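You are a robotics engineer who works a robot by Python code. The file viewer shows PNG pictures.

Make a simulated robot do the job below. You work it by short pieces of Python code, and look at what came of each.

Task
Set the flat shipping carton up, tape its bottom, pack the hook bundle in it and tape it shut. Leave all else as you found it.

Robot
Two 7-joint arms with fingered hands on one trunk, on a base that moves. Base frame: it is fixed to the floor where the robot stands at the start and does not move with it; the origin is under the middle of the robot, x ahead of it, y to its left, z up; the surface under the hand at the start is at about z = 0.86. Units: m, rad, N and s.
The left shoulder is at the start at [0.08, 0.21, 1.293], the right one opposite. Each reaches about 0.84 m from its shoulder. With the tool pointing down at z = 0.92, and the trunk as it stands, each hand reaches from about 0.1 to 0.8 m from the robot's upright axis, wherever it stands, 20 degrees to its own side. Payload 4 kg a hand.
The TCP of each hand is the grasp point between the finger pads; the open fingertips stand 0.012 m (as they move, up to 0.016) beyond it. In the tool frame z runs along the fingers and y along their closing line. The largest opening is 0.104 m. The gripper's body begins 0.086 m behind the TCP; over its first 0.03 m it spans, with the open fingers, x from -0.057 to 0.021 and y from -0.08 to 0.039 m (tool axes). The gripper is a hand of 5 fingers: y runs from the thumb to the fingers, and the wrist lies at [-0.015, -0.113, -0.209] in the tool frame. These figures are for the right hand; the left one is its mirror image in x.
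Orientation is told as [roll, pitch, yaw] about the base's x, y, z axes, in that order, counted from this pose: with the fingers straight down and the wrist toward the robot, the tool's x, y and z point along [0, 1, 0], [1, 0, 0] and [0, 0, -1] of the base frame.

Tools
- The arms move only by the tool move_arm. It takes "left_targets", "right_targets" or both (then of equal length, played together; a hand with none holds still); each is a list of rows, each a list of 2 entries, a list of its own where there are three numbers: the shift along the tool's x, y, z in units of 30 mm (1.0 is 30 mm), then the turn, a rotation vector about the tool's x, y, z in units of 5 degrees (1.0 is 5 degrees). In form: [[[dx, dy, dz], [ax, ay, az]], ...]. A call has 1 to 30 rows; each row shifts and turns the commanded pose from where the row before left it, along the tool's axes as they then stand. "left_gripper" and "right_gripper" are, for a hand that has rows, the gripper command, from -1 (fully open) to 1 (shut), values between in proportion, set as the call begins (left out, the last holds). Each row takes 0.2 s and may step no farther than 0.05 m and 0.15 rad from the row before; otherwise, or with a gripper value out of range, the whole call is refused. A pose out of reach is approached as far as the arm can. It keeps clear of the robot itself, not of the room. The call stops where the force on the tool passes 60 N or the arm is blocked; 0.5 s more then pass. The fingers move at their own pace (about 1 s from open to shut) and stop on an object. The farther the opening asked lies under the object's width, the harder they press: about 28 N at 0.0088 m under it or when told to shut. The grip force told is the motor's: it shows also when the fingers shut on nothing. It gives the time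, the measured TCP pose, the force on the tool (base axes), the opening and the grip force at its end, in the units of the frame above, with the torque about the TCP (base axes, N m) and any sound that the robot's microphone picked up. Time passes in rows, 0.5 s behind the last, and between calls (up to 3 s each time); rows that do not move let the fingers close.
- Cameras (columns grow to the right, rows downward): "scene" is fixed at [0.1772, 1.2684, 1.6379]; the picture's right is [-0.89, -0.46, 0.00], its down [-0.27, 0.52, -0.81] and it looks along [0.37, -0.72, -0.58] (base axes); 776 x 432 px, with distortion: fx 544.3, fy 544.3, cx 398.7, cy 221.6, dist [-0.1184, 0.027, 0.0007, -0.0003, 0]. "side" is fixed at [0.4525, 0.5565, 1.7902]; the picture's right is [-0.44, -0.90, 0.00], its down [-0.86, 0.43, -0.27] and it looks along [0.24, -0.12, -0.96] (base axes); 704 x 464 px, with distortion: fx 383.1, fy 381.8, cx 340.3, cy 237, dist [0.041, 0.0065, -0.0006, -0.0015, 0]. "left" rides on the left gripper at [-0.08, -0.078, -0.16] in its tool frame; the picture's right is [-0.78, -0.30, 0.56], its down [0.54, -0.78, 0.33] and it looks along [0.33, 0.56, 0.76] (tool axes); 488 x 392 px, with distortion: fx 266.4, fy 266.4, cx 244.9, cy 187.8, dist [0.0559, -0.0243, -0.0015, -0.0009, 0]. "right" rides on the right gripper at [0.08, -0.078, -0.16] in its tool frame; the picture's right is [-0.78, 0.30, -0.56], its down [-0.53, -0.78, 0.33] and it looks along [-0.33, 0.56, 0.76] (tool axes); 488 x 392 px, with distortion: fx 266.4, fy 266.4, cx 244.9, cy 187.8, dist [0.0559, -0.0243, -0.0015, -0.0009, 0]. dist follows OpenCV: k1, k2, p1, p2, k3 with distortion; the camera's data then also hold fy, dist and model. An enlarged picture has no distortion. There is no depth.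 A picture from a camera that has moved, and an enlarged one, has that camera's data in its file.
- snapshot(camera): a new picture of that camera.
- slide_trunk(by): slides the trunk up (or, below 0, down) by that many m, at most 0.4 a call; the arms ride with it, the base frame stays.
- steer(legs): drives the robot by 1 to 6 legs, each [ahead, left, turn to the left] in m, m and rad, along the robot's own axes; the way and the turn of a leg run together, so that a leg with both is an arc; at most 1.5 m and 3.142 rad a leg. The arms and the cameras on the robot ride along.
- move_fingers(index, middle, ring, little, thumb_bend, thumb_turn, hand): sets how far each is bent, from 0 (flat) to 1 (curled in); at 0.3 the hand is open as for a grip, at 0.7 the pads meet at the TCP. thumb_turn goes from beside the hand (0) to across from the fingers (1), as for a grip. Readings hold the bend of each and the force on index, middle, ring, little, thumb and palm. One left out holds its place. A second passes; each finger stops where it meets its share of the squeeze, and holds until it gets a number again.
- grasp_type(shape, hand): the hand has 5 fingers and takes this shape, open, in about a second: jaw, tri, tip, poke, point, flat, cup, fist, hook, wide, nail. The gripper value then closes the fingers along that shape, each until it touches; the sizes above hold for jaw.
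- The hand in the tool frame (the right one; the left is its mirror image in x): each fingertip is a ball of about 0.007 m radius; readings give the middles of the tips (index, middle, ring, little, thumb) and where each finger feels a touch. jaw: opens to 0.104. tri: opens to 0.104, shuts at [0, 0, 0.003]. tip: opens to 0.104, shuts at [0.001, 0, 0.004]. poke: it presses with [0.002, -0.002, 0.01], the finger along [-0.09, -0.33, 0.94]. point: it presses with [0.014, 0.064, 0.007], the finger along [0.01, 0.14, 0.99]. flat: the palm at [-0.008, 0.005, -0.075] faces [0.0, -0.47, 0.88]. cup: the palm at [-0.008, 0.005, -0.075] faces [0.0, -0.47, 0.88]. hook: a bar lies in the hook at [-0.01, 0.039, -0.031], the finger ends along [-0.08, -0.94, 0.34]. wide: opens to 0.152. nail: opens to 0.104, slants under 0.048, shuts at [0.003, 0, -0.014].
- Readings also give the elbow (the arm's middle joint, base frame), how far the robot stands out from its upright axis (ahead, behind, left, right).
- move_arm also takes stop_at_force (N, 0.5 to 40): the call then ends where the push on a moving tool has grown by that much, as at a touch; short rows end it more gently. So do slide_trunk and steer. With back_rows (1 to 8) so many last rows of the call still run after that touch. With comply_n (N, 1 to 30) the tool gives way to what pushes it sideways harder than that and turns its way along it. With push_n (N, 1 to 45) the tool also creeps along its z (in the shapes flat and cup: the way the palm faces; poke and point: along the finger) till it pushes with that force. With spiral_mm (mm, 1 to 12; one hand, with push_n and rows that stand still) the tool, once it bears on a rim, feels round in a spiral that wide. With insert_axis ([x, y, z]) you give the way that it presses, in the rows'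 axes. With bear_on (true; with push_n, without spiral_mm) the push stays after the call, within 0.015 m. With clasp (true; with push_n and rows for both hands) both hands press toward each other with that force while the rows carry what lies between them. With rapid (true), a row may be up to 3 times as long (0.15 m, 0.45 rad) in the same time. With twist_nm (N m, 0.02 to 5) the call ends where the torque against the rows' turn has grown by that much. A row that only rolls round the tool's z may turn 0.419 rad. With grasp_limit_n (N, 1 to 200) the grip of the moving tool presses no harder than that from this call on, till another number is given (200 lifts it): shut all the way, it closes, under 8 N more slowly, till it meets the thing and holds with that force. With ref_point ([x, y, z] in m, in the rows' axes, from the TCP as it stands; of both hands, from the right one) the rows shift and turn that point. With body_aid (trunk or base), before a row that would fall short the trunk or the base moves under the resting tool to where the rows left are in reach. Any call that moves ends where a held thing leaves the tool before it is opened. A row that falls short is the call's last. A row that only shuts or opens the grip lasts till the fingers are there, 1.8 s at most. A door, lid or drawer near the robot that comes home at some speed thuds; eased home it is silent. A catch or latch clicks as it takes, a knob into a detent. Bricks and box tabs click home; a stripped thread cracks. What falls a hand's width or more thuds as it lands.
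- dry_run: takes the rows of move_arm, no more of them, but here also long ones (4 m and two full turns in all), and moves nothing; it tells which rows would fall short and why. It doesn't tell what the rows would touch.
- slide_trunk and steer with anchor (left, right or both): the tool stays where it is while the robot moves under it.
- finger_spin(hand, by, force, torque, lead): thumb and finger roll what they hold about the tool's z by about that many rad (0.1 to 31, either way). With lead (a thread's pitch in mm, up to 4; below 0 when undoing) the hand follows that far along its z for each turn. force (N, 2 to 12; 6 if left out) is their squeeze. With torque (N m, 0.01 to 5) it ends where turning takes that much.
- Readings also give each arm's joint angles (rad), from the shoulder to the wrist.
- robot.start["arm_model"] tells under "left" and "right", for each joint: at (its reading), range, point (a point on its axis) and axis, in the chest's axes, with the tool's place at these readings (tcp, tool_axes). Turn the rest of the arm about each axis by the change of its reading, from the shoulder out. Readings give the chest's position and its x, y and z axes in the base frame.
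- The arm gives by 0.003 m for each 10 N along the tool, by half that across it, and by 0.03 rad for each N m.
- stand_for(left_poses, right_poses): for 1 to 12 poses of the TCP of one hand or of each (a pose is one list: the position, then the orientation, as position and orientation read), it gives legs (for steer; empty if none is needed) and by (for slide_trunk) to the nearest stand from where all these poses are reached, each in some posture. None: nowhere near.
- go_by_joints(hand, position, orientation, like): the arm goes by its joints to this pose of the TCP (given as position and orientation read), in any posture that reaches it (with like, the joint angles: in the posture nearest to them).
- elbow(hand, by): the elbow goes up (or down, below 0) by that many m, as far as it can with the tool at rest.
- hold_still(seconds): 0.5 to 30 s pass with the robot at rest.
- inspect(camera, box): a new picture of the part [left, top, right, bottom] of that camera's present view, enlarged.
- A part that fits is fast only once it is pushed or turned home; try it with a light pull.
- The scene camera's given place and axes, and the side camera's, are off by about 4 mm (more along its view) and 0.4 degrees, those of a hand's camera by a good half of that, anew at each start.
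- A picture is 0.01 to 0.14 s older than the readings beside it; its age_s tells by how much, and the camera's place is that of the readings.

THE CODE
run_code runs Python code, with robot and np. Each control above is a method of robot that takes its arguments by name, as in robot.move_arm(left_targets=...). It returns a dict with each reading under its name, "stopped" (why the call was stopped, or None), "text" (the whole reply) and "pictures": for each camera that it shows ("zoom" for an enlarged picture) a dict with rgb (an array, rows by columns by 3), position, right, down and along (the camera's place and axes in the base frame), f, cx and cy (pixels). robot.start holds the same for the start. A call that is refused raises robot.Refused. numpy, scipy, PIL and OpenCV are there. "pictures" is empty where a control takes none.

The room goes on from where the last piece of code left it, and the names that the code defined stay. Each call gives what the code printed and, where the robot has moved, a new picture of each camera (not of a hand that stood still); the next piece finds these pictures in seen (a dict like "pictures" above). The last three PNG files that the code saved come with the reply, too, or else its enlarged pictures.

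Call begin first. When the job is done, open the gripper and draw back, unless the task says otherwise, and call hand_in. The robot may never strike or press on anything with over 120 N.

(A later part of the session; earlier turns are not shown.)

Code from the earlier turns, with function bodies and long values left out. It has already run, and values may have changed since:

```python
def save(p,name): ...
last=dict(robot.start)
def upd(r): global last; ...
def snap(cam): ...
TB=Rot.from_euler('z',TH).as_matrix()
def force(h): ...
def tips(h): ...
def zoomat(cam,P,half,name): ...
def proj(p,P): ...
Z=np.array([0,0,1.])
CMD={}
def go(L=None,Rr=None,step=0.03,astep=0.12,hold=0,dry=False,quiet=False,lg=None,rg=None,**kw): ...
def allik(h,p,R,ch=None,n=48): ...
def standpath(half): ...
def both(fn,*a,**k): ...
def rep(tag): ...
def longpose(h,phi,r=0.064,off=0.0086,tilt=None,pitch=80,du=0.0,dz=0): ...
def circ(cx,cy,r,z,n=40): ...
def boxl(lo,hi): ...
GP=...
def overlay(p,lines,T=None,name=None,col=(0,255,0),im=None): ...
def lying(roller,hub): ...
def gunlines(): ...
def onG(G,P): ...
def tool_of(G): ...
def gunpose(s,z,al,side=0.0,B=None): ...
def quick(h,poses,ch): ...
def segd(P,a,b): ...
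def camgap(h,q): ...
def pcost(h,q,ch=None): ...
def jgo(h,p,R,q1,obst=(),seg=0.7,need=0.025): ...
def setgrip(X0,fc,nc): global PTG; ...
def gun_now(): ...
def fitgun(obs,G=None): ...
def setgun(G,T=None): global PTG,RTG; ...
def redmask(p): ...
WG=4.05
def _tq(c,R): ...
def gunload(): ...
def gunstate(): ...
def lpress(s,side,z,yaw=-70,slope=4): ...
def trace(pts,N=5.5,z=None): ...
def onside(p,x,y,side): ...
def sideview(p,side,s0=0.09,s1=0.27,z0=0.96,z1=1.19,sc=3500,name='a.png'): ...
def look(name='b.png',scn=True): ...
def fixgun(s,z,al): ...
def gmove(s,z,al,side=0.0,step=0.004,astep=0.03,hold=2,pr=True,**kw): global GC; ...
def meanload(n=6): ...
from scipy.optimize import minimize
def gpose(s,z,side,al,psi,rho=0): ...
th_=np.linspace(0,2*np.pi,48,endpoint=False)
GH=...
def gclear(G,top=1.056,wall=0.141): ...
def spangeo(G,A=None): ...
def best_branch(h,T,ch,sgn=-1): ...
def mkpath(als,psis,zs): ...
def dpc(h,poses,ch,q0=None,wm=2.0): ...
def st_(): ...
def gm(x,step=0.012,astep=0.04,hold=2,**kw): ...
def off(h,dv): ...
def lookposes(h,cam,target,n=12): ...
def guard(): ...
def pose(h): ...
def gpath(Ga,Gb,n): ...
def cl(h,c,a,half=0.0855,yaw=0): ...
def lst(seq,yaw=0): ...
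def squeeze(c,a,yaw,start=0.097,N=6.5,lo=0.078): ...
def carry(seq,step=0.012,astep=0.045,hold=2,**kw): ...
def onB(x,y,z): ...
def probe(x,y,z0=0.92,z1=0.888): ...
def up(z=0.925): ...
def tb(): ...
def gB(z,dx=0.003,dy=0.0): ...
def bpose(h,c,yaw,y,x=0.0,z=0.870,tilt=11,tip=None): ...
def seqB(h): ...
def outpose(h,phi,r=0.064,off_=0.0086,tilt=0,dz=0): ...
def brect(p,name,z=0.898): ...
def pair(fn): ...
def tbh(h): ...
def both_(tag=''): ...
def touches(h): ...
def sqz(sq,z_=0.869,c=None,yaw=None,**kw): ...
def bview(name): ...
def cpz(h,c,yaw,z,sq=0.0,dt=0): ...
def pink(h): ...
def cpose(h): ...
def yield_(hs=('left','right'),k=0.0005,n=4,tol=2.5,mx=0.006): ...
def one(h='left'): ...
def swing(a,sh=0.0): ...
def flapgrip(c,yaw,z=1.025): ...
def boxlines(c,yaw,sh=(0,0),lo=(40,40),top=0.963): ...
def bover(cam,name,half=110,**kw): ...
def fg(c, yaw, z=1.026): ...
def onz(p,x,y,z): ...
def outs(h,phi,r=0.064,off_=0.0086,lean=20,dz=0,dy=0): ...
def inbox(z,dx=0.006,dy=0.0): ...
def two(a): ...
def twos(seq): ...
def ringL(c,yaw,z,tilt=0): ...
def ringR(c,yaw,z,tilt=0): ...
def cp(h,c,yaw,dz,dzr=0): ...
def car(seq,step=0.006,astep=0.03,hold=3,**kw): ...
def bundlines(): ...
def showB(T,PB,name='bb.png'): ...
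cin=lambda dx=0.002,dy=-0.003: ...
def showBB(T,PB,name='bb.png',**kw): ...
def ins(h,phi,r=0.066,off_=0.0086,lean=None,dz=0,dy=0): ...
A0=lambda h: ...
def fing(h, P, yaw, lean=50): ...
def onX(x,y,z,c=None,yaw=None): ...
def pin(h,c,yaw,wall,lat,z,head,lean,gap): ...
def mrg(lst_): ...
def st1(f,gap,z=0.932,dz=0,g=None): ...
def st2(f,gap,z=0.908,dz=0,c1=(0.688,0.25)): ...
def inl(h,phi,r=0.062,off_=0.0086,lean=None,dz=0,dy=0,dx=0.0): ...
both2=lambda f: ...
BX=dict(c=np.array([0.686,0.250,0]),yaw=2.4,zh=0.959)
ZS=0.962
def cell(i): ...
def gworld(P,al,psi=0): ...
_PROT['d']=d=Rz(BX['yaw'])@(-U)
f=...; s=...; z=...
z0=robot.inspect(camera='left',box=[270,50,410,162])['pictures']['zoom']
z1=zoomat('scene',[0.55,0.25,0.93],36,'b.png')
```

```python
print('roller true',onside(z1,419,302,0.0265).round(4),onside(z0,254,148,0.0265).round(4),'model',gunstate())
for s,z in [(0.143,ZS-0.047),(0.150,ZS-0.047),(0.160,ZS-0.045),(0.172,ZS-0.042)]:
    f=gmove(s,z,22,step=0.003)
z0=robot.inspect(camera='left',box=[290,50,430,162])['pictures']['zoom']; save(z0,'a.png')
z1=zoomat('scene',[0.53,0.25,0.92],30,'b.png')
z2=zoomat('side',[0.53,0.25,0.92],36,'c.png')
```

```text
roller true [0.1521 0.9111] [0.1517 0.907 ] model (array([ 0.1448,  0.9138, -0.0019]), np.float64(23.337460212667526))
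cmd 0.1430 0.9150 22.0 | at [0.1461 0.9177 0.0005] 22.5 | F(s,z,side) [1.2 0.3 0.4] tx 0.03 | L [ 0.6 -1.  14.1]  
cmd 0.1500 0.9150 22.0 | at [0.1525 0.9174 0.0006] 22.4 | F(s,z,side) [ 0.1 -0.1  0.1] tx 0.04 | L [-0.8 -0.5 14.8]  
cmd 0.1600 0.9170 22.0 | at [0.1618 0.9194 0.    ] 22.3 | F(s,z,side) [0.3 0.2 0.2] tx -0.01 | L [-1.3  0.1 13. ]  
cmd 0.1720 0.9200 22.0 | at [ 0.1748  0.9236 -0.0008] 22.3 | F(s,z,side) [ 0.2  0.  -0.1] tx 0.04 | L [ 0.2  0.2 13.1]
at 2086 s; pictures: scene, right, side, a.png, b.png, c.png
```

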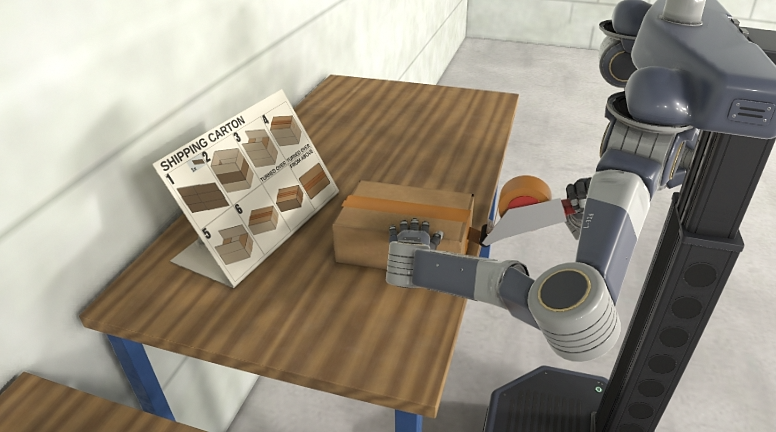

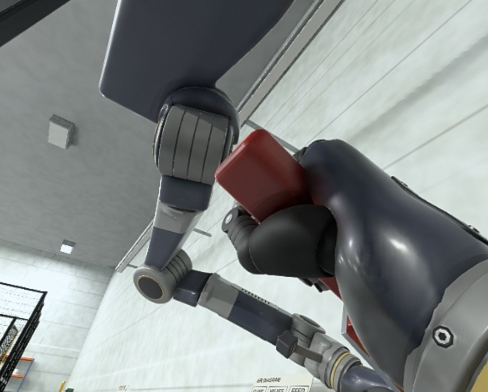

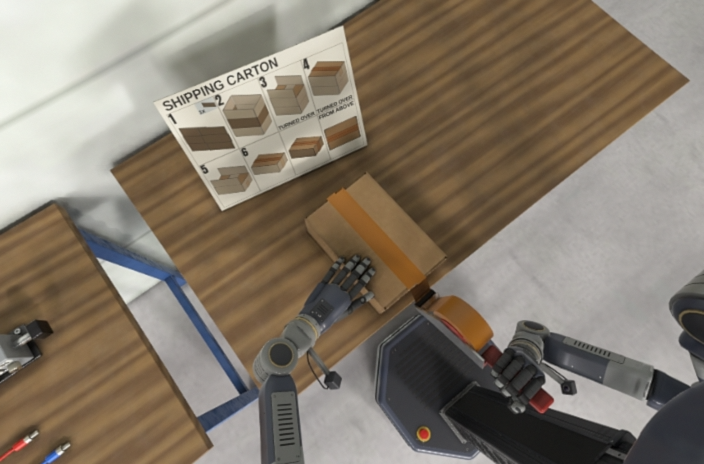

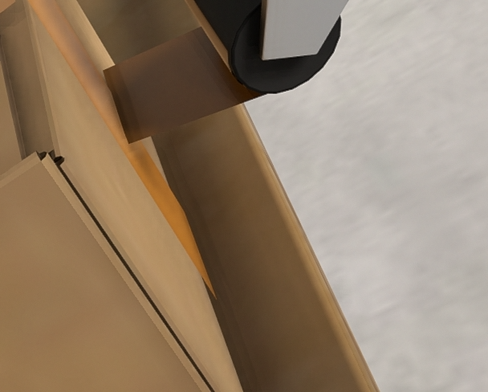

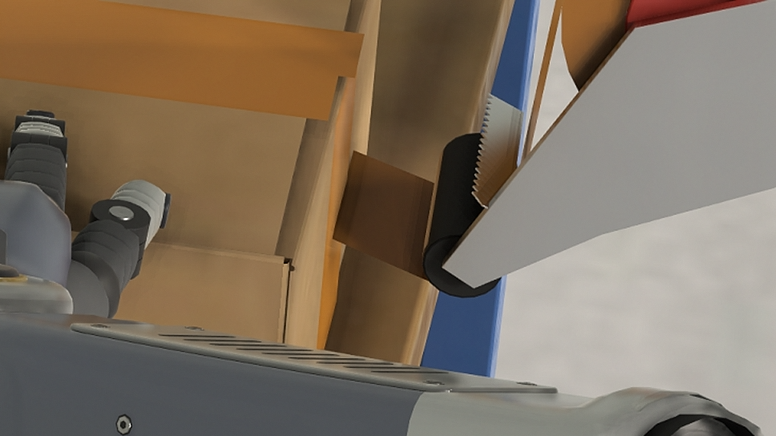

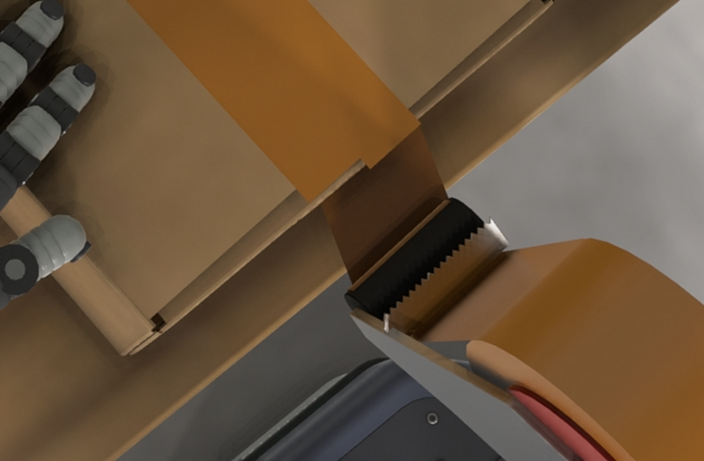

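```python
print('anchor left cam',onside(z0,128,143,0.024).round(4),onside(z0,104,69,-0.024).round(4),' scene',onside(z1,334,238,0.024).round(4),onside(z1,354,151,-0.024).round(4))
print('roller',onside(z0,285,40,0.0265).round(4),onside(z1,463,267,0.0265).round(4),'model',gunstate())
G=gun_now()
p1=zoomat('scene',onG(G,[0.12,0.03,0]),55,'a.png')
p3=zoomat('side',onG(G,[0.12,0.03,0]),70,'c.png')
p2=robot.inspect(camera='left',box=[270,0,430,128])['pictures']['zoom']
for p_,n_ in ((p1,'a.png'),(p2,'b.png'),(p3,'c.png')):
    print({k:proj(p_,onG(G,GP[k]))[0].round(0).tolist() for k in ('roller2','blade2','blade','plA','plB')}); overlay(p_,gunlines(),G,n_)
```

```text
anchor left cam [0.1411 0.9158] [0.1418 0.9137]  scene [0.1416 0.9216] [0.1416 0.9202]
roller [0.1806 0.9177] [0.1811 0.9196] model (array([ 0.1748,  0.9236, -0.0008]), np.float64(22.29889582485026))
{'roller2': [181.0, 329.0], 'blade2': [186.0, 291.0], 'blade': [196.0, 240.0], 'plA': [485.0, 169.0], 'plB': [509.0, 259.0]}
{'roller2': [279.0, 179.0], 'blade2': [238.0, 90.0], 'blade': [198.0, 34.0], 'plA': [1262.0, -2004.0], 'plB': [1440.0, -1315.0]}
{'roller2': [191.0, 147.0], 'blade2': [201.0, 143.0], 'blade': [255.0, 95.0], 'plA': [408.0, 326.0], 'plB': [402.0, 352.0]}
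at 2086 s; pictures: a.png, b.png, c.png
```

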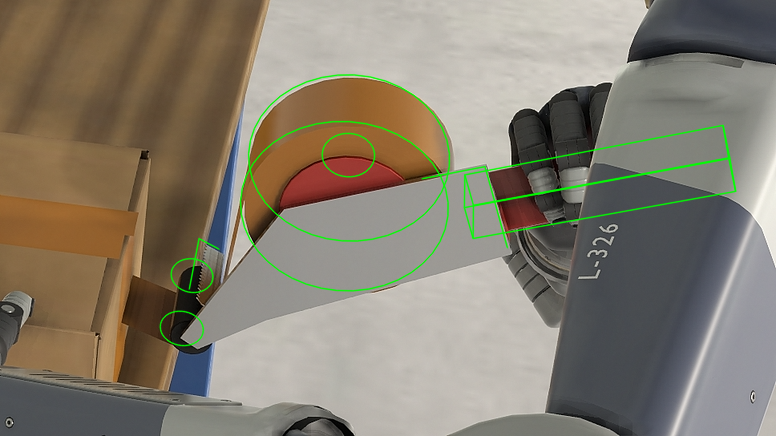

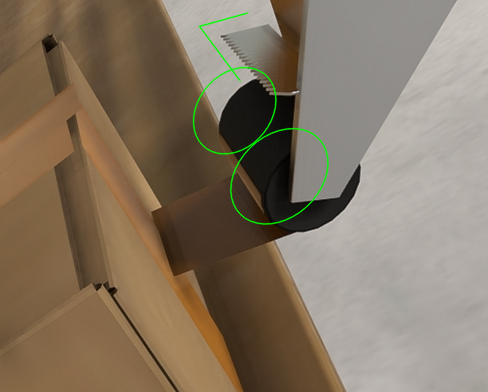

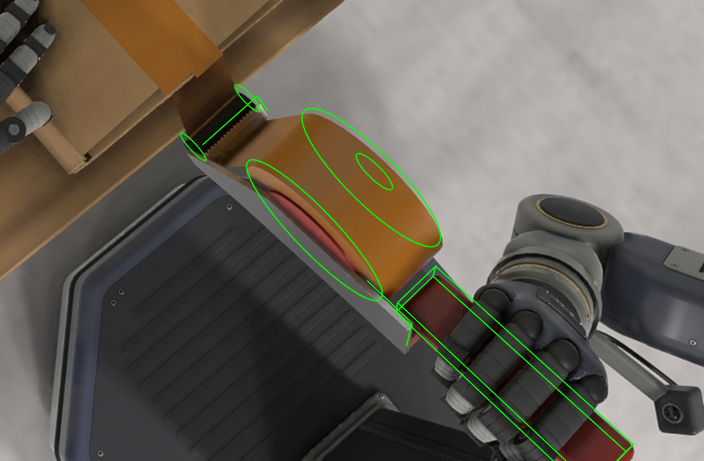

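```python
Gn=fitgun([(p1,'roller2',191,336),(p1,'blade2',196,298),(p1,'blade',203,247),(p1,'plA',487,166),(p1,'plB',508,256),(p2,'roller2',312,183),(p2,'blade2',271,94),(p2,'blade',221,36),(p3,'plB',408,352),(p3,'blade',262,103)])
setgun(Gn); print(gunstate(),Gn[1].round(3)); CMD['right']=pose('right')
AN=BX['c']+d*0.141+Z*0.917
GH0=np.vstack([np.c_[0.1062+0.055*np.cos(th_),0.0575+0.055*np.sin(th_),np.full(48,k)] for k in(-0.026,0.026)]+[GH[96:]])
def gcl(G):
    Pw=GH0@G[1].T+G[0]-BX['c']; out=9
    for wall,top in((0.139,0.959),(0.133,0.963)):
        a=Pw@d-wall; b=Pw[:,2]-top; out=min(out,np.min(np.where((a>0)&(b>0),np.hypot(a,b),np.maximum(a,b))))
    return out
for psi in (0,-15,-30,-45):
    def f(x):
        G=gpose(x[0],x[1],x[2],x[3],psi); ang,L,lat,tot=spangeo(G)
        return ang+5000*max(0,0.002-gcl(G))+5000*max(0,0.027-L)+5000*max(0,abs(lat)-0.02)
    b=min((minimize(f,[0.155+k,0.89,0,60],method='Nelder-Mead',options=dict(xatol=1e-4,fatol=1e-3,initial_simplex=np.array([0.155+k,0.89,0,60])+np.vstack([np.zeros(4),np.diag([0.004,0.004,0.004,4])]))) for k in(0,0.01,0.02)),key=lambda r:r.fun)
    G=gpose(*b.x,psi); print(psi,b.x.round(4),np.round(spangeo(G),3),round(gcl(G),4))
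go(Rr=[tool_of(gpose(*x)) for x in [(0.165,0.915,0,35,0),(0.158,0.90,0,55,0),(0.158,0.90,0,70,0)]],dry=True);
```

```text
rms mm 1.55 shift [-0.0021 -0.0017  0.0001] rot deg [-0.3  2.7 -0.1]
PTG [0.2502 0.0421 0.0664] rot [-10.6   3.4 -17. ]
(array([ 0.1812,  0.9176, -0.0029]), np.float64(25.048320690009348)) [[-0.905  0.423 -0.042]
 [-0.035  0.024  0.999]
 [ 0.423  0.906 -0.007]]
0 [ 0.153   0.89    0.0183 50.7309] [39.234  0.027 -0.016  0.033] 0.002
-15 [ 0.1603  0.8887 -0.0208 50.7309] [41.868  0.029  0.02   0.038] 0.002
-30 [ 0.1664  0.8887 -0.015  50.6515] [44.246  0.029  0.02   0.039] 0.002
-45 [ 0.1707  0.8887 -0.0074 50.7309] [46.685  0.03   0.02   0.04 ] 0.002
['every row is in reach']
at 2086 s; pictures: scene, side
```

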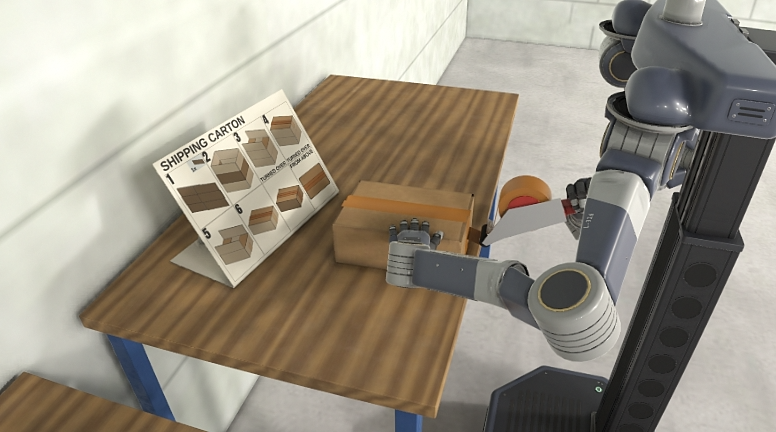

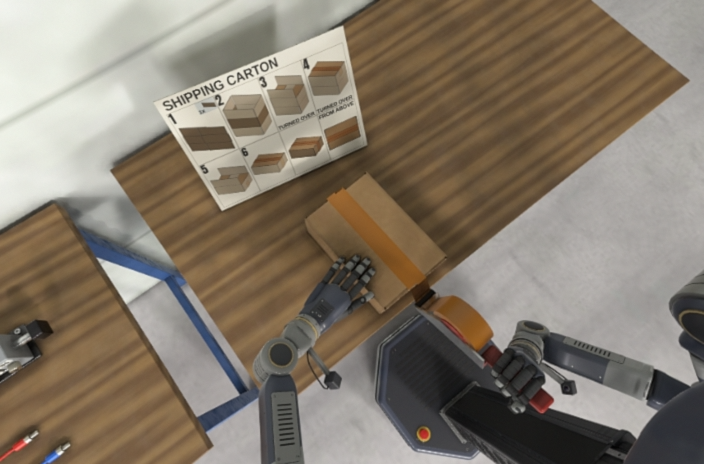

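```python
gmove(0.160,0.926,25,step=0.004)
for s in (0.152,0.149,0.146,0.144,0.142,0.140):
    f=gmove(s,0.927,24,step=0.002)
    if f[0]>4: break
for z in [0.933,0.939,0.945,0.950]:
    s+=float(np.clip(0.6*0.0012*(f[0]-4.6),-0.002,0.002))
    f=gmove(s,z,24,step=0.003)
    if np.abs(f).max()>10: print('HALT');break
for s,z in [(0.152,0.950),(0.162,0.949),(0.172,0.947)]:
    f=gmove(s,z,25,step=0.003)
z0=robot.inspect(camera='left',box=[270,10,410,122])['pictures']['zoom']; save(z0,'a.png')
z1=zoomat('scene',[0.53,0.25,0.94],30,'b.png')
```

```text
cmd 0.1600 0.9260 25.0 | at [0.1597 0.926  0.0015] 25.1 | F(s,z,side) [ 0.  -0.1  0.1] tx 0.04 | L [ 0.   0.  12.6]  
cmd 0.1520 0.9270 24.0 | at [0.1516 0.9257 0.0022] 24.3 | F(s,z,side) [ 0.5  0.1 -0.4] tx -0.02 | L [ 0.1 -0.5 13.8]  
cmd 0.1490 0.9270 24.0 | at [0.1518 0.9233 0.0017] 24.8 | F(s,z,side) [ 2.1  0.1 -0.5] tx -0.05 | L [ 0.   0.1 13.4]  
cmd 0.1460 0.9270 24.0 | at [ 0.1495  0.9227 -0.0004] 25.1 | F(s,z,side) [4.2 0.2 0.8] tx 0.04 | L [ 0.9 -0.8 13.3]  snap, rip
cmd 0.1457 0.9330 24.0 | at [ 0.1497  0.9278 -0.0003] 25.1 | F(s,z,side) [ 3.3 -0.7 -0.8] tx -0.04 | L [ 1.4 -0.7 12.5]  rip
cmd 0.1448 0.9390 24.0 | at [0.1483 0.9345 0.0006] 25.2 | F(s,z,side) [ 4.1 -0.7  0.3] tx -0.00 | L [ 0.   0.2 14.2]  
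cmd 0.1444 0.9450 24.0 | at [ 0.1477  0.9404 -0.0001] 25.2 | F(s,z,side) [ 5.  -0.2  0.7] tx -0.00 | L [ 0.  -0.4 14. ]  
cmd 0.1447 0.9500 24.0 | at [ 0.1472  0.9455 -0.0012] 25.2 | F(s,z,side) [ 4.6 -0.7  0.1] tx -0.02 | L [-0.4 -0.1 13.4]  
cmd 0.1520 0.9500 25.0 | at [0.1502 0.9495 0.0025] 25.1 | F(s,z,side) [ 0.4  0.2 -0.2] tx 0.03 | L [-1.2  0.6 13.1]  
cmd 0.1620 0.9490 25.0 | at [ 0.1608  0.9485 -0.0001] 25.1 | F(s,z,side) [-0.8 -0.7 -0.2] tx 0.04 | L [-0.1 -0.8 13.7]  
cmd 0.1720 0.9470 25.0 | at [0.1704 0.9471 0.0014] 25.1 | F(s,z,side) [-0.1 -0.2  0.7] tx 0.06 | L [ 0.2 -0.2 14.8]
at 2102 s; pictures: scene, right, left, side, a.png, b.png
```

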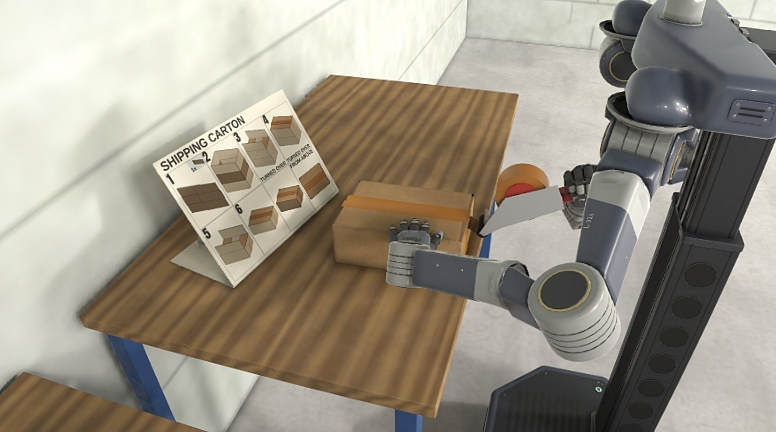

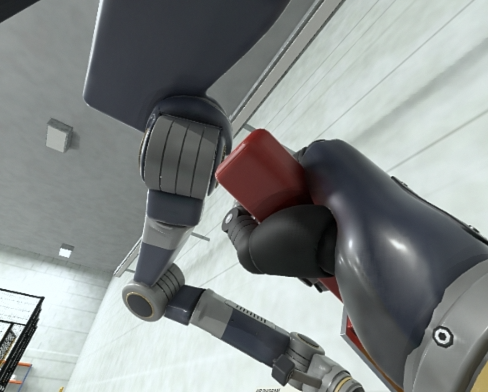

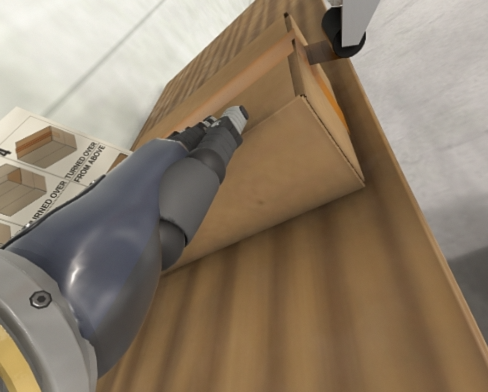

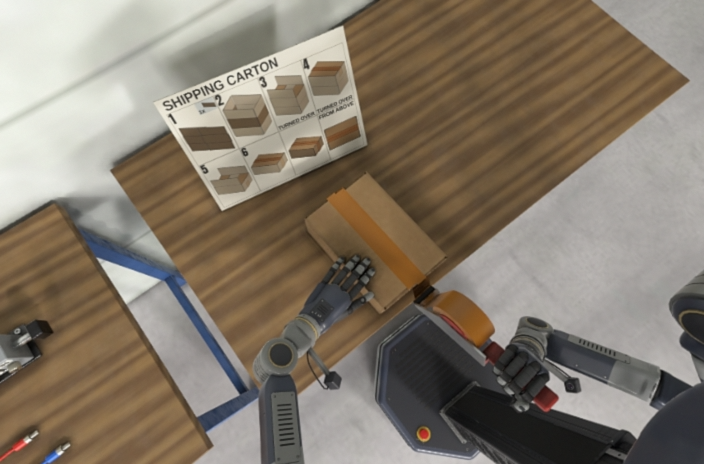

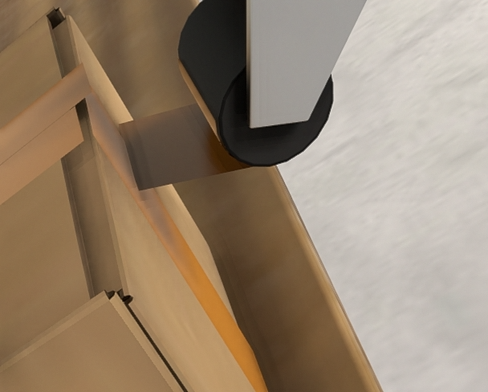

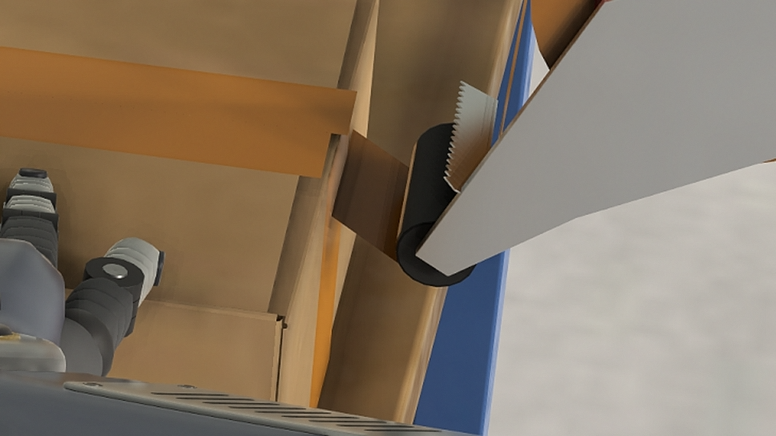

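```python
a1=onside(z0,139,190,0.024); a2=onside(z1,332,216,0.024); print('anchor',a1.round(4),a2.round(4),'roller',onside(z0,276,108,0.0265).round(4),onside(z1,436,254,0.0265).round(4),gunstate())
AN=BX['c']+d*0.141+Z*(a1[1]+a2[1])/2; Az=AN[2]
CUT=[(0.166,Az-0.012,0,32,0),(0.160,Az-0.026,0,42,0),(0.158,Az-0.031,0,52,0),(0.157,Az-0.032,0,60,0),(0.157,Az-0.032,0,66,0),(0.157,Az-0.032,0,72,0),(0.157,Az-0.032,0,78,0)]
for x in CUT: print(np.round(x,3),np.round(spangeo(gpose(*x)),3),round(gcl(gpose(*x)),4))
r=go(Rr=[tool_of(gpose(*x)) for x in CUT],dry=True)
if 'every row' in r['text']:
    for x in CUT:
        if gcl(gpose(*x))<0.002: print('too close');break
        r=gm(x,step=0.005,astep=0.035)
        if r['stopped'] or 'snap' in (r.get('heard') or '') or np.linalg.norm(force('right')+[0,0,WG])>3.5: print('END');break
z0=robot.inspect(camera='left',box=[260,10,420,138])['pictures']['zoom']; save(z0,'a.png')
z1=zoomat('scene',[0.53,0.25,0.96],40,'b.png')
```

```text
anchor [0.1408 0.9461] [0.1409 0.9513] roller [0.1727 0.9443] [0.1728 0.9446] (array([0.1704, 0.9471, 0.0014]), np.float64(25.120963632160315))
[ 0.166  0.937  0.    32.     0.   ] [96.718  0.025  0.     0.025] 0.0152
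[ 0.16   0.923  0.    42.     0.   ] [62.28  0.03 -0.    0.03] 0.009
[ 0.158  0.918  0.    52.     0.   ] [46.899  0.033 -0.     0.033] 0.0065
[ 0.157  0.917  0.    60.     0.   ] [36.968  0.034  0.     0.034] 0.0025
[ 0.157  0.917  0.    66.     0.   ] [30.968  0.034  0.     0.034] 0.0004
[ 0.157  0.917  0.    72.     0.   ] [24.968  0.034  0.     0.034] -0.0015
[ 0.157  0.917  0.    78.     0.   ] [18.968  0.034  0.     0.034] -0.0051
['every row is in reach']
[ 0.166  0.937  0.    32.     0.   ] at [0.1639 0.9363 0.0019] span [92.102  0.023 -0.002  0.023] F [0.2 0.8 0.3] L [ 0.3  0.5 12.6]  
     q [0.037, -0.742, -0.415, 1.822, 2.241, -1.513, -1.922] [0.06 0.01 1.06]
[ 0.16   0.923  0.    42.     0.   ] at [0.1596 0.9225 0.0011] span [61.495  0.03  -0.001  0.03 ] F [-0.7  0.  -0.1] L [ 0.2  0.1 13.3]  
     q [0.056, -0.731, -0.436, 1.897, 2.258, -1.33, -1.744] [0.06 0.02 1.06]
[ 0.158  0.918  0.    52.     0.   ] at [0.1562 0.9176 0.0003] span [43.99   0.033 -0.     0.033] F [ 0.3  0.  -0.1] L [-0.7  0.2 13.2]  
     q [0.061, -0.705, -0.463, 1.988, 2.244, -1.11, -1.552] [0.07 0.01 1.05]
[ 0.157  0.917  0.    60.     0.   ] at [0.1542 0.9166 0.0004] span [32.173  0.033 -0.     0.033] F [ 1.1  0.5 -0.4] L [-0.7  0.4 12.7]  
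     q [0.068, -0.654, -0.494, 2.056, 2.197, -0.909, -1.368] [0.08 0.01 1.04]
too close
at 2112 s; pictures: scene, right, left, side, a.png, b.png
```

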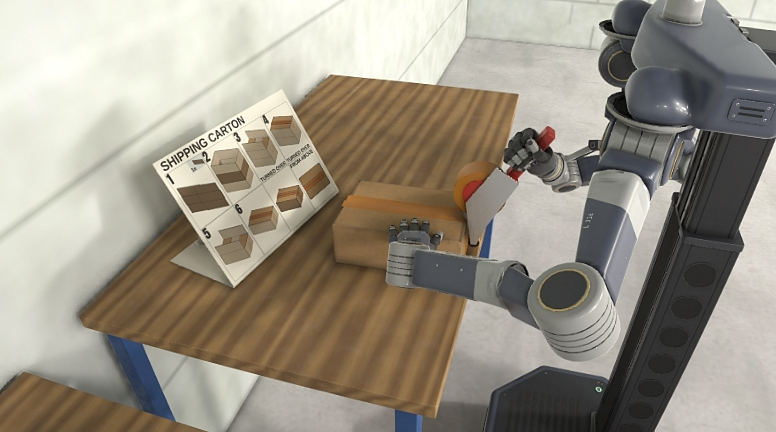

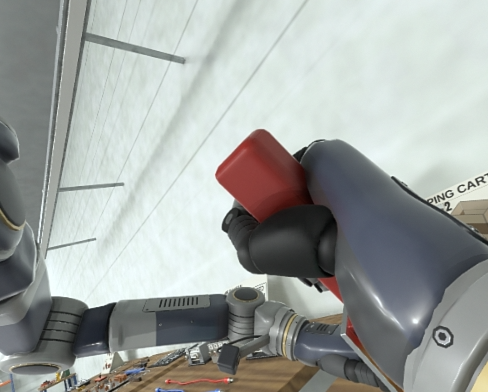

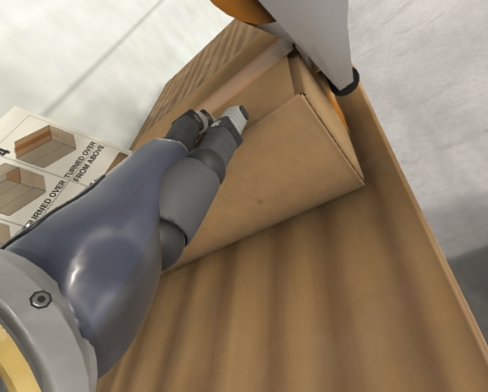

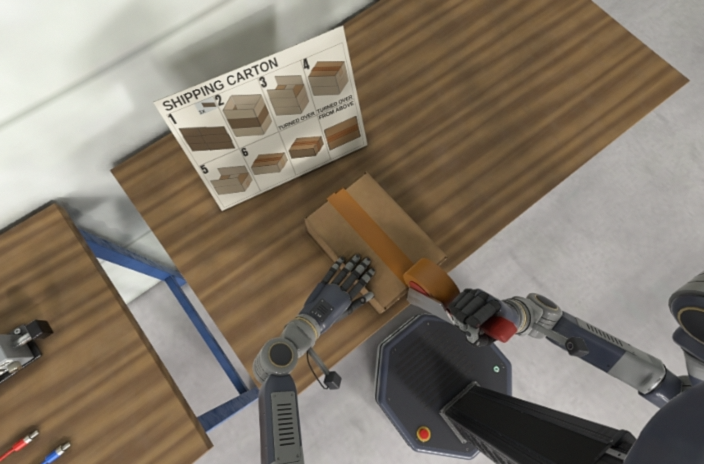

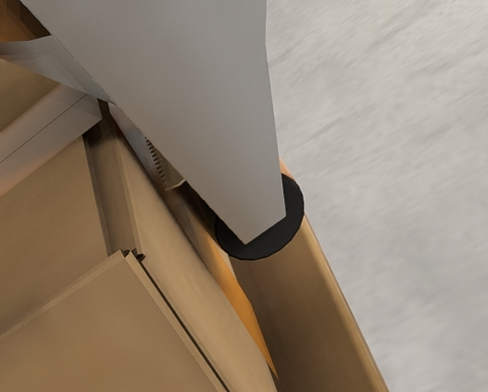

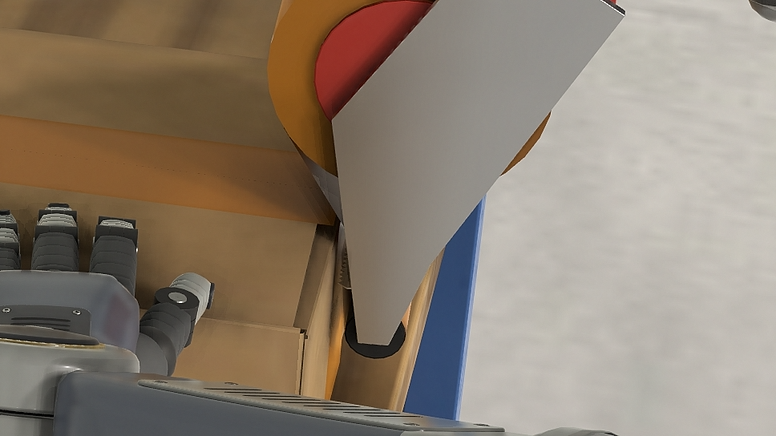

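```python
print('roller',onside(z0,260,216,0.0265).round(4),onside(z1,375,335,0.0265).round(4),'blade',onside(z0,166,190,0.025).round(4),'plB',onside(z1,626,13,0.029).round(4),gunstate())
G=gun_now()
for k in('blade2','plB'): e=onG(G,GP[k])-BX['c']; print(k,round(e@d,4),round(e[2],4))
for Lmin in (0.026,0.03,0.036):
    def f(x):
        G=gpose(x[0],x[1],0,x[2],0); ang,L,lat,tot=spangeo(G)
        return ang+5000*max(0,0.002-gcl(G))+5000*max(0,Lmin-L)
    b=min((minimize(f,[0.16+k,0.92+k,60+k*1500],method='Nelder-Mead',options=dict(xatol=1e-4,fatol=1e-3,initial_simplex=np.array([0.16+k,0.92+k,60+k*1500])+np.vstack([np.zeros(3),np.diag([0.004,0.004,4])]))) for k in(0,0.005,0.01,0.02)),key=lambda r:r.fun)
    G=gpose(b.x[0],b.x[1],0,b.x[2],0); print(Lmin,b.x.round(4),np.round(spangeo(G),3),round(gcl(G),4))
sideview(z0,0.024,0.10,0.20,0.89,0.99,6000,name='a.png');sideview(z1,0.024,0.08,0.26,0.89,1.07,3500,name='b.png');
```

```text
roller [0.1574 0.9164] [0.1574 0.9157] blade [0.1407 0.9378] plB [0.2355 1.0798] (array([0.1542, 0.9166, 0.0004]), np.float64(59.878194691880296))
blade2 0.1386 0.9375
plB 0.2362 1.0794
0.026 [ 0.1648  0.9308 89.6569] [29.659  0.027  0.     0.027] 0.002
0.03 [ 0.1611  0.9181 73.8698] [30.267  0.035 -0.     0.035] 0.002
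0.036 [ 0.1646  0.919  75.9719] [34.146  0.036 -0.     0.036] 0.002
at 2112 s; pictures: a.png, b.png
```

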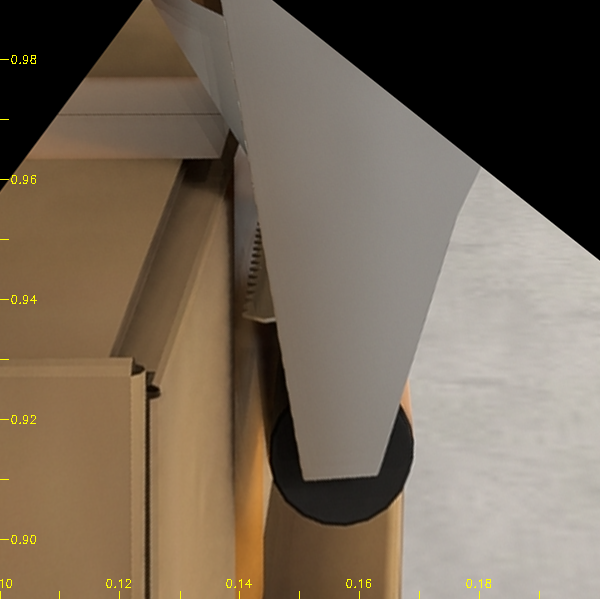

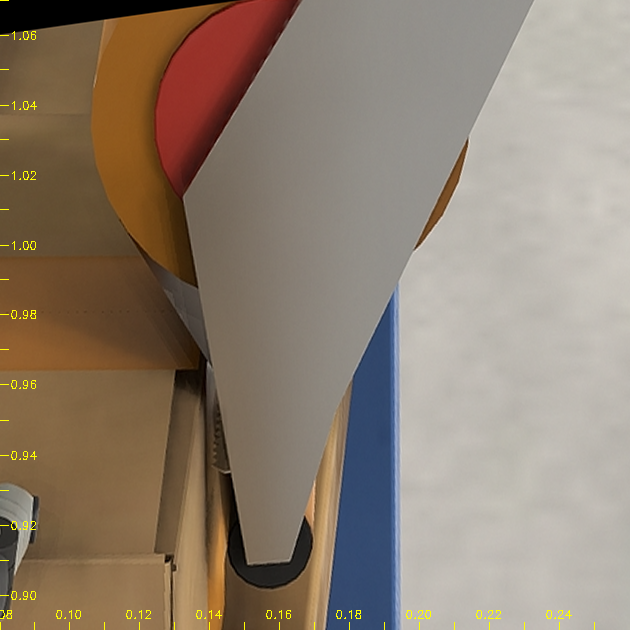

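```python
CUT2=[(0.1585,0.917,0,65,0),(0.160,0.918,0,70,0),(0.161,0.919,0,75,0),(0.1625,0.922,0,81,0),(0.164,0.926,0,87,0),(0.165,0.930,0,93,0)]
for x in CUT2: print(np.round(x,4),np.round(spangeo(gpose(*x)),3),round(gcl(gpose(*x)),4))
r=go(Rr=[tool_of(gpose(*x)) for x in CUT2],dry=True)
cut=False
if 'every row' in r['text']:
    for x in CUT2:
        r=gm(x,step=0.005,astep=0.03)
        cut='snap' in (r.get('heard') or '')
        if r['stopped'] or cut or np.linalg.norm(force('right')+[0,0,WG])>3.5: print('END');break
z0=robot.inspect(camera='left',box=[260,10,420,138])['pictures']['zoom']; sideview(z0,0.024,0.10,0.20,0.89,0.99,6000,name='a.png')
z1=zoomat('scene',[0.53,0.25,0.96],40,'b.png')
```

```text
[ 0.1585  0.917   0.     65.      0.    ] [34.541  0.034 -0.     0.034] 0.0022
[ 0.16   0.918  0.    70.     0.   ] [32.332  0.034 -0.     0.034] 0.0021
[ 0.161  0.919  0.    75.     0.   ] [29.366  0.034  0.     0.034] 0.0011
[ 0.1625  0.922   0.     81.      0.    ] [27.34   0.032 -0.     0.032] -0.0016
[ 0.164  0.926  0.    87.     0.   ] [26.561  0.03   0.     0.03 ] -0.0011
[ 0.165  0.93   0.    93.     0.   ] [25.825  0.028  0.     0.028] -0.001
['every row is in reach']
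[ 0.158  0.917  0.    65.     0.   ] at [0.1569 0.9171 0.001 ] span [31.936  0.033 -0.001  0.033] F [-0.4  0.4 -0.2] L [ 0.3 -0.4 13. ]  
     q [0.058, -0.613, -0.51, 2.096, 2.15, -0.777, -1.241] [0.09 0.01 1.04]
[ 0.16   0.918  0.    70.     0.   ] at [ 0.1579  0.9175 -0.0015] span [28.733  0.033  0.001  0.033] F [-1.7  0.   2. ] L [ 0.2 -0.  13.2]  
     q [0.012, -0.546, -0.506, 2.128, 2.096, -0.625, -1.096] [0.1  0.   1.02]
[ 0.161  0.919  0.    75.     0.   ] at [0.1621 0.9197 0.0001] span [31.327  0.034  0.     0.034] F [-4.4  0.7  4.6] L [-0.  -0.2 14.2]  
     q [-0.044, -0.473, -0.492, 2.157, 1.993, -0.471, -0.901] [ 0.12 -0.01  1.01]
END
at 2118 s; pictures: scene, right, left, side, a.png, b.png
```

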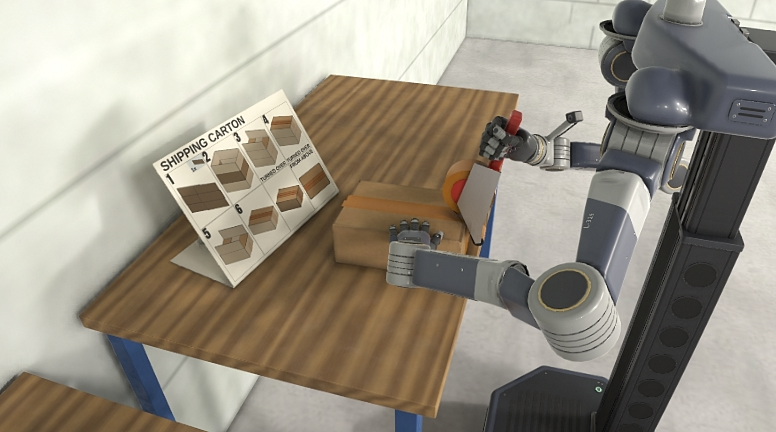

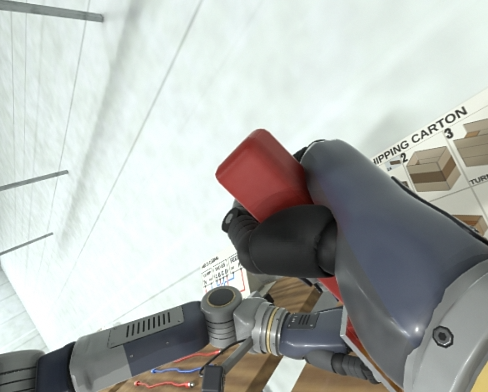

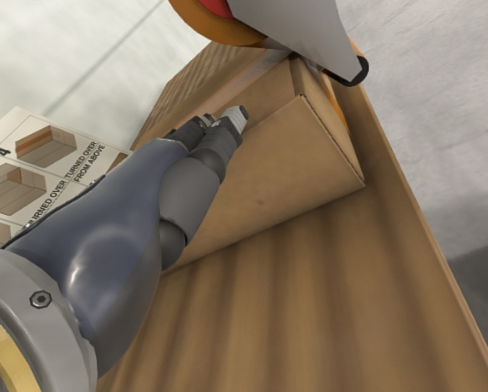

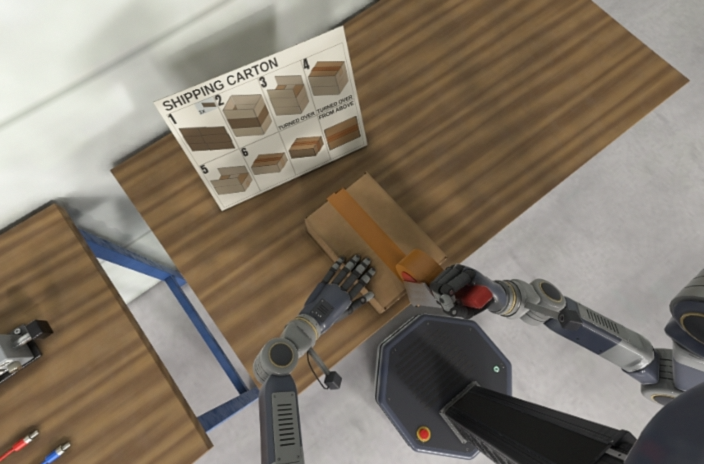

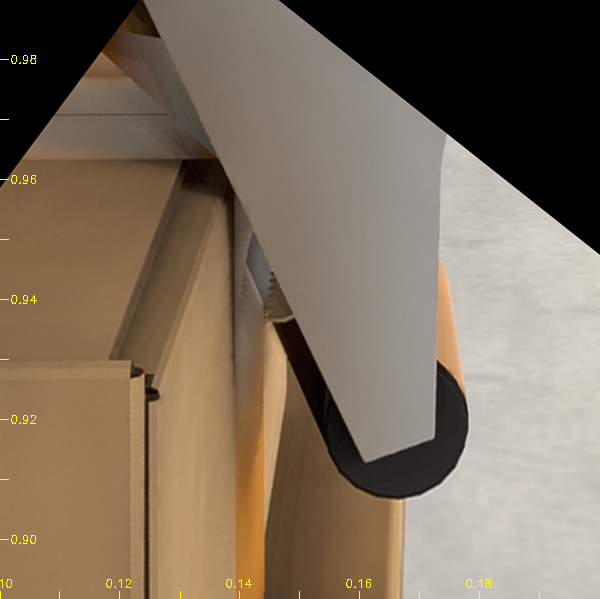

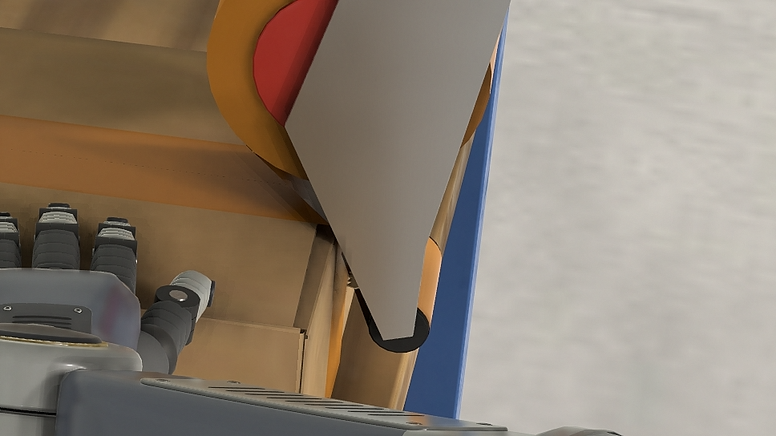

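```python
r=gm((0.166,0.919,0,68,0),step=0.004)
z0=robot.inspect(camera='left',box=[260,10,420,138])['pictures']['zoom']; sideview(z0,0.0265,0.10,0.20,0.89,0.99,6000,name='a.png')
tt=np.linspace(0,1,25)[:,None]
edge=np.array([-0.007,0.004])*(1-tt)+np.array([0.0736,0.069])*tt
GH1=np.vstack([np.c_[0.1062+0.054*np.cos(th_),0.0575+0.054*np.sin(th_),np.full(48,k)] for k in(-0.025,0.025)]+
   [np.c_[0.012*np.cos(th_[::2]),0.012*np.sin(th_[::2]),np.full(24,k)] for k in(-0.0265,0.025)]+
   [np.c_[edge,np.full(25,k)] for k in(0.025,0.029)]+[np.array([[0.0103,0.0239,k] for k in(-0.025,0.025)]+[[0.021,0.0155,k] for k in(-0.025,0.025)]+[[0.182,0.0675,0.029],[0.182,0.0106,0.029],[0.04,-0.008,0.029],[0.1062,0.0575,-0.029]])])
def gcl(G):
    Pw=GH1@G[1].T+G[0]-BX['c']; out=9
    for wall,top in((0.139,0.9595),(0.133,0.963)):
        a=Pw@d-wall; b=Pw[:,2]-top; out=min(out,np.min(np.where((a>0)&(b>0),np.hypot(a,b),np.maximum(a,b))))
    return out
AN=BX['c']+d*0.141+Z*0.948
for psi in (-70,-45,-20,0,10,20,35,50,70,90):
    def f(x):
        G=gpose(x[0],x[1],x[2],x[3],psi); ang,L,lat,tot=spangeo(G)
        return ang+5000*max(0,0.002-gcl(G))+5000*max(0,0.030-L)+5000*max(0,abs(lat)-0.015)
    sol=[]
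    for k,al in((0,60),(0.01,75),(0.02,90),(0.02,70),(0.02,110)):
        x0=np.array([0.158+k,0.917+k*0.3,0,al]); sol.append(minimize(f,x0,method='Nelder-Mead',options=dict(xatol=1e-4,fatol=1e-3,initial_simplex=x0+np.vstack([np.zeros(4),np.diag([0.004,0.004,0.004,5])]))))
    b=min(sol,key=lambda r:r.fun); G=gpose(*b.x,psi); print(psi,b.x.round(4),np.round(spangeo(G),3),round(gcl(G),4), 'ok' if allik('right',*tool_of(G)) else 'unreach')
```

```text
[ 0.166  0.919  0.    68.     0.   ] at [0.1637 0.919  0.0013] span [40.495  0.035 -0.001  0.035] F [ 0.8 -0.5  0.2] L [-0.5  0.2 13.8]  
     q [0.028, -0.6, -0.51, 2.131, 2.115, -0.693, -1.162] [0.09 0.01 1.03]
-70 [  0.208    0.8172  -0.0912 244.3562] [-184.743    0.145    0.015    0.173] 0.018 unreach
-45 [ 0.1791  0.8906 -0.0157 65.5466] [28.191  0.058  0.015  0.07 ] 0.002 ok
-20 [ 0.1682  0.9111 -0.0178 64.1627] [36.862  0.04   0.015  0.048] 0.002 ok
0 [ 0.1577  0.915   0.0015 63.2698] [34.665  0.035 -0.001  0.035] 0.002 ok
10 [ 0.165   0.908   0.024  73.4687] [26.858  0.043 -0.015  0.051] 0.002 ok
20 [ 0.173   0.9196  0.0133 91.8193] [21.79   0.036 -0.015  0.043] 0.002 ok
35 [ 0.1748  0.9121  0.0088 89.2509] [16.566  0.041 -0.015  0.049] 0.002 ok
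50 [ 0.175   0.9091  0.0022 86.2379] [15.354  0.042 -0.015  0.05 ] 0.002 ok
70 [  0.1942   0.8753  -0.0173 295.3924] [-188.58     0.08    -0.013    0.091] 0.0262 unreach
90 [  0.1702   0.8141   0.0234 260.0572] [-185.024    0.135   -0.005    0.139] 0.0022 unreach
at 2120 s; pictures: scene, right, left, side, a.png
```

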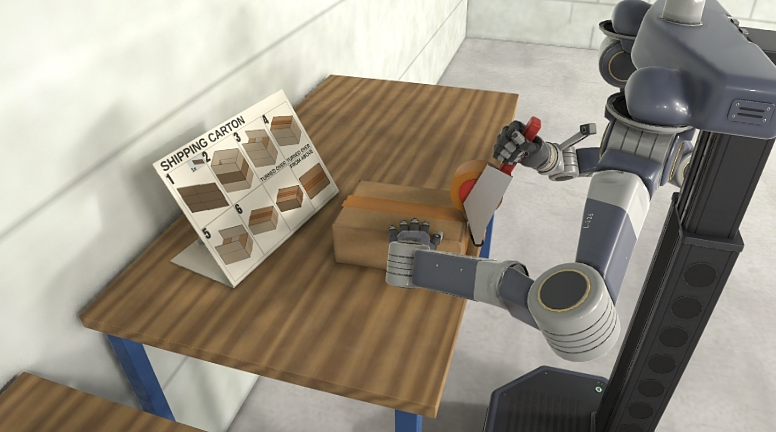

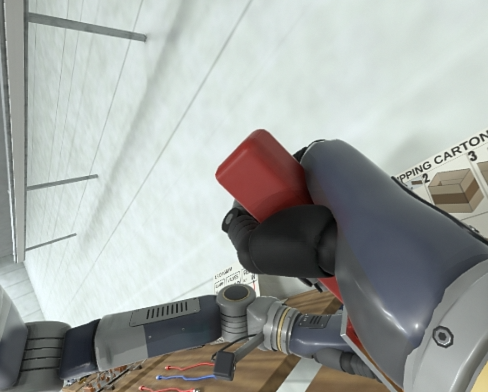

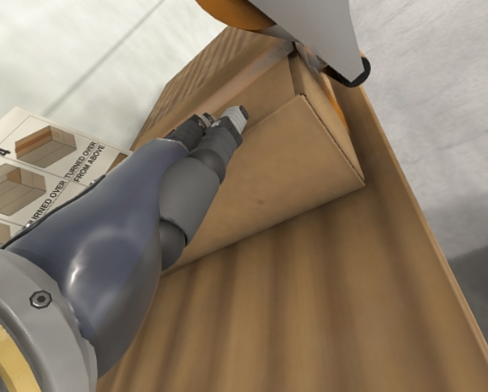

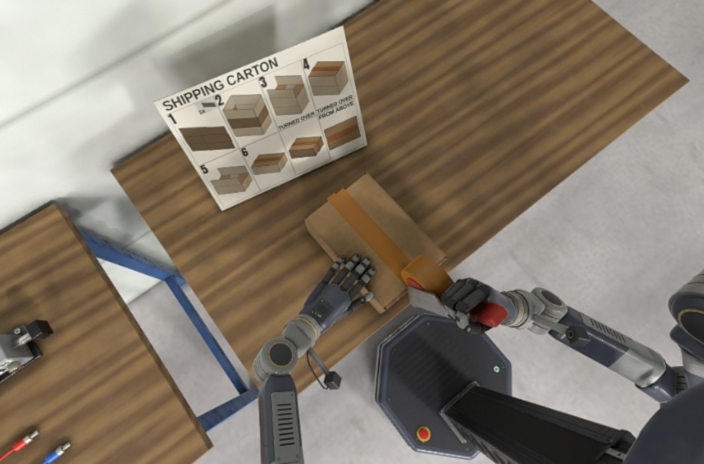

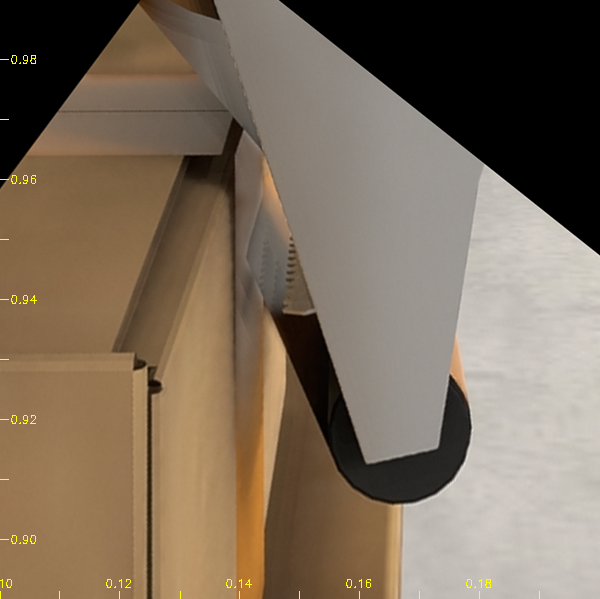

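```python
go(L=[lpress(0.03,0.054,ZS+0.018,yaw=-80,slope=12),lpress(-0.015,0.056,ZS+0.018,yaw=-80,slope=12)],step=0.008,quiet=True)
go(L=lpress(-0.015,0.056,ZS+0.001,yaw=-80,slope=12),step=0.004,hold=2,quiet=True); print(force('left').round(1))
CUT3=[(0.170,0.918,0.004,72,10),(0.173,0.917,0.007,78,18),(0.175,0.916,0.008,83,26),(0.177,0.914,0.008,87,34),(0.178,0.913,0.006,89,42),(0.178,0.911,0.003,88,50),(0.178,0.909,0.0,86,60)]
for x in CUT3: print(np.round(x,4),np.round(spangeo(gpose(*x)),3),round(gcl(gpose(*x)),4))
r=go(Rr=[tool_of(gpose(*x)) for x in CUT3],dry=True)
cut=False
if 'every row' in r['text']:
    for x in CUT3:
        r=gm(x,step=0.005,astep=0.035)
        cut='snap' in (r.get('heard') or '')
        if r['stopped'] or cut or np.linalg.norm(force('right')+[0,0,WG])>3.5: print('END');break
print(cut)
z1=zoomat('scene',[0.53,0.25,0.96],40,'b.png')
```

```text
[-1.5  0.7  8.2]
[ 0.17   0.918  0.004 72.    10.   ] [43.844  0.039 -0.005  0.04 ] 0.0074
[ 0.173  0.917  0.007 78.    18.   ] [37.744  0.04  -0.009  0.043] 0.0061
[ 0.175  0.916  0.008 83.    26.   ] [30.569  0.04  -0.013  0.046] 0.0048
[ 0.177  0.914  0.008 87.    34.   ] [23.3    0.041 -0.015  0.049] 0.0047
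[ 0.178  0.913  0.006 89.    42.   ] [18.316  0.04  -0.017  0.05 ] 0.0032
[ 0.178  0.911  0.003 88.    50.   ] [15.855  0.041 -0.017  0.051] 0.0022
[ 0.178  0.909  0.    86.    60.   ] [13.237  0.041 -0.018  0.052] 0.0021
['every row is in reach']
[ 0.17   0.918  0.004 72.    10.   ] at [0.1697 0.9181 0.0055] span [43.218  0.039 -0.006  0.04 ] F [-0.4  0.3  0.7] L [ 0.4 -0.5 11.9]  
     q [-0.091, -0.478, -0.36, 2.14, 1.993, -0.723, -0.806] [ 0.12 -0.01  1.01]
[ 0.173  0.917  0.007 78.    18.   ] at [0.1746 0.9174 0.0063] span [40.078  0.041 -0.009  0.044] F [-2.5 -0.3  6.4] L [ 0.4 -0.8 10.6]  
     q [-0.168, -0.333, -0.246, 2.138, 1.785, -0.752, -0.386] [ 0.16 -0.01  0.99]
END
False
at 2129 s; pictures: scene, right, left, side, b.png
```

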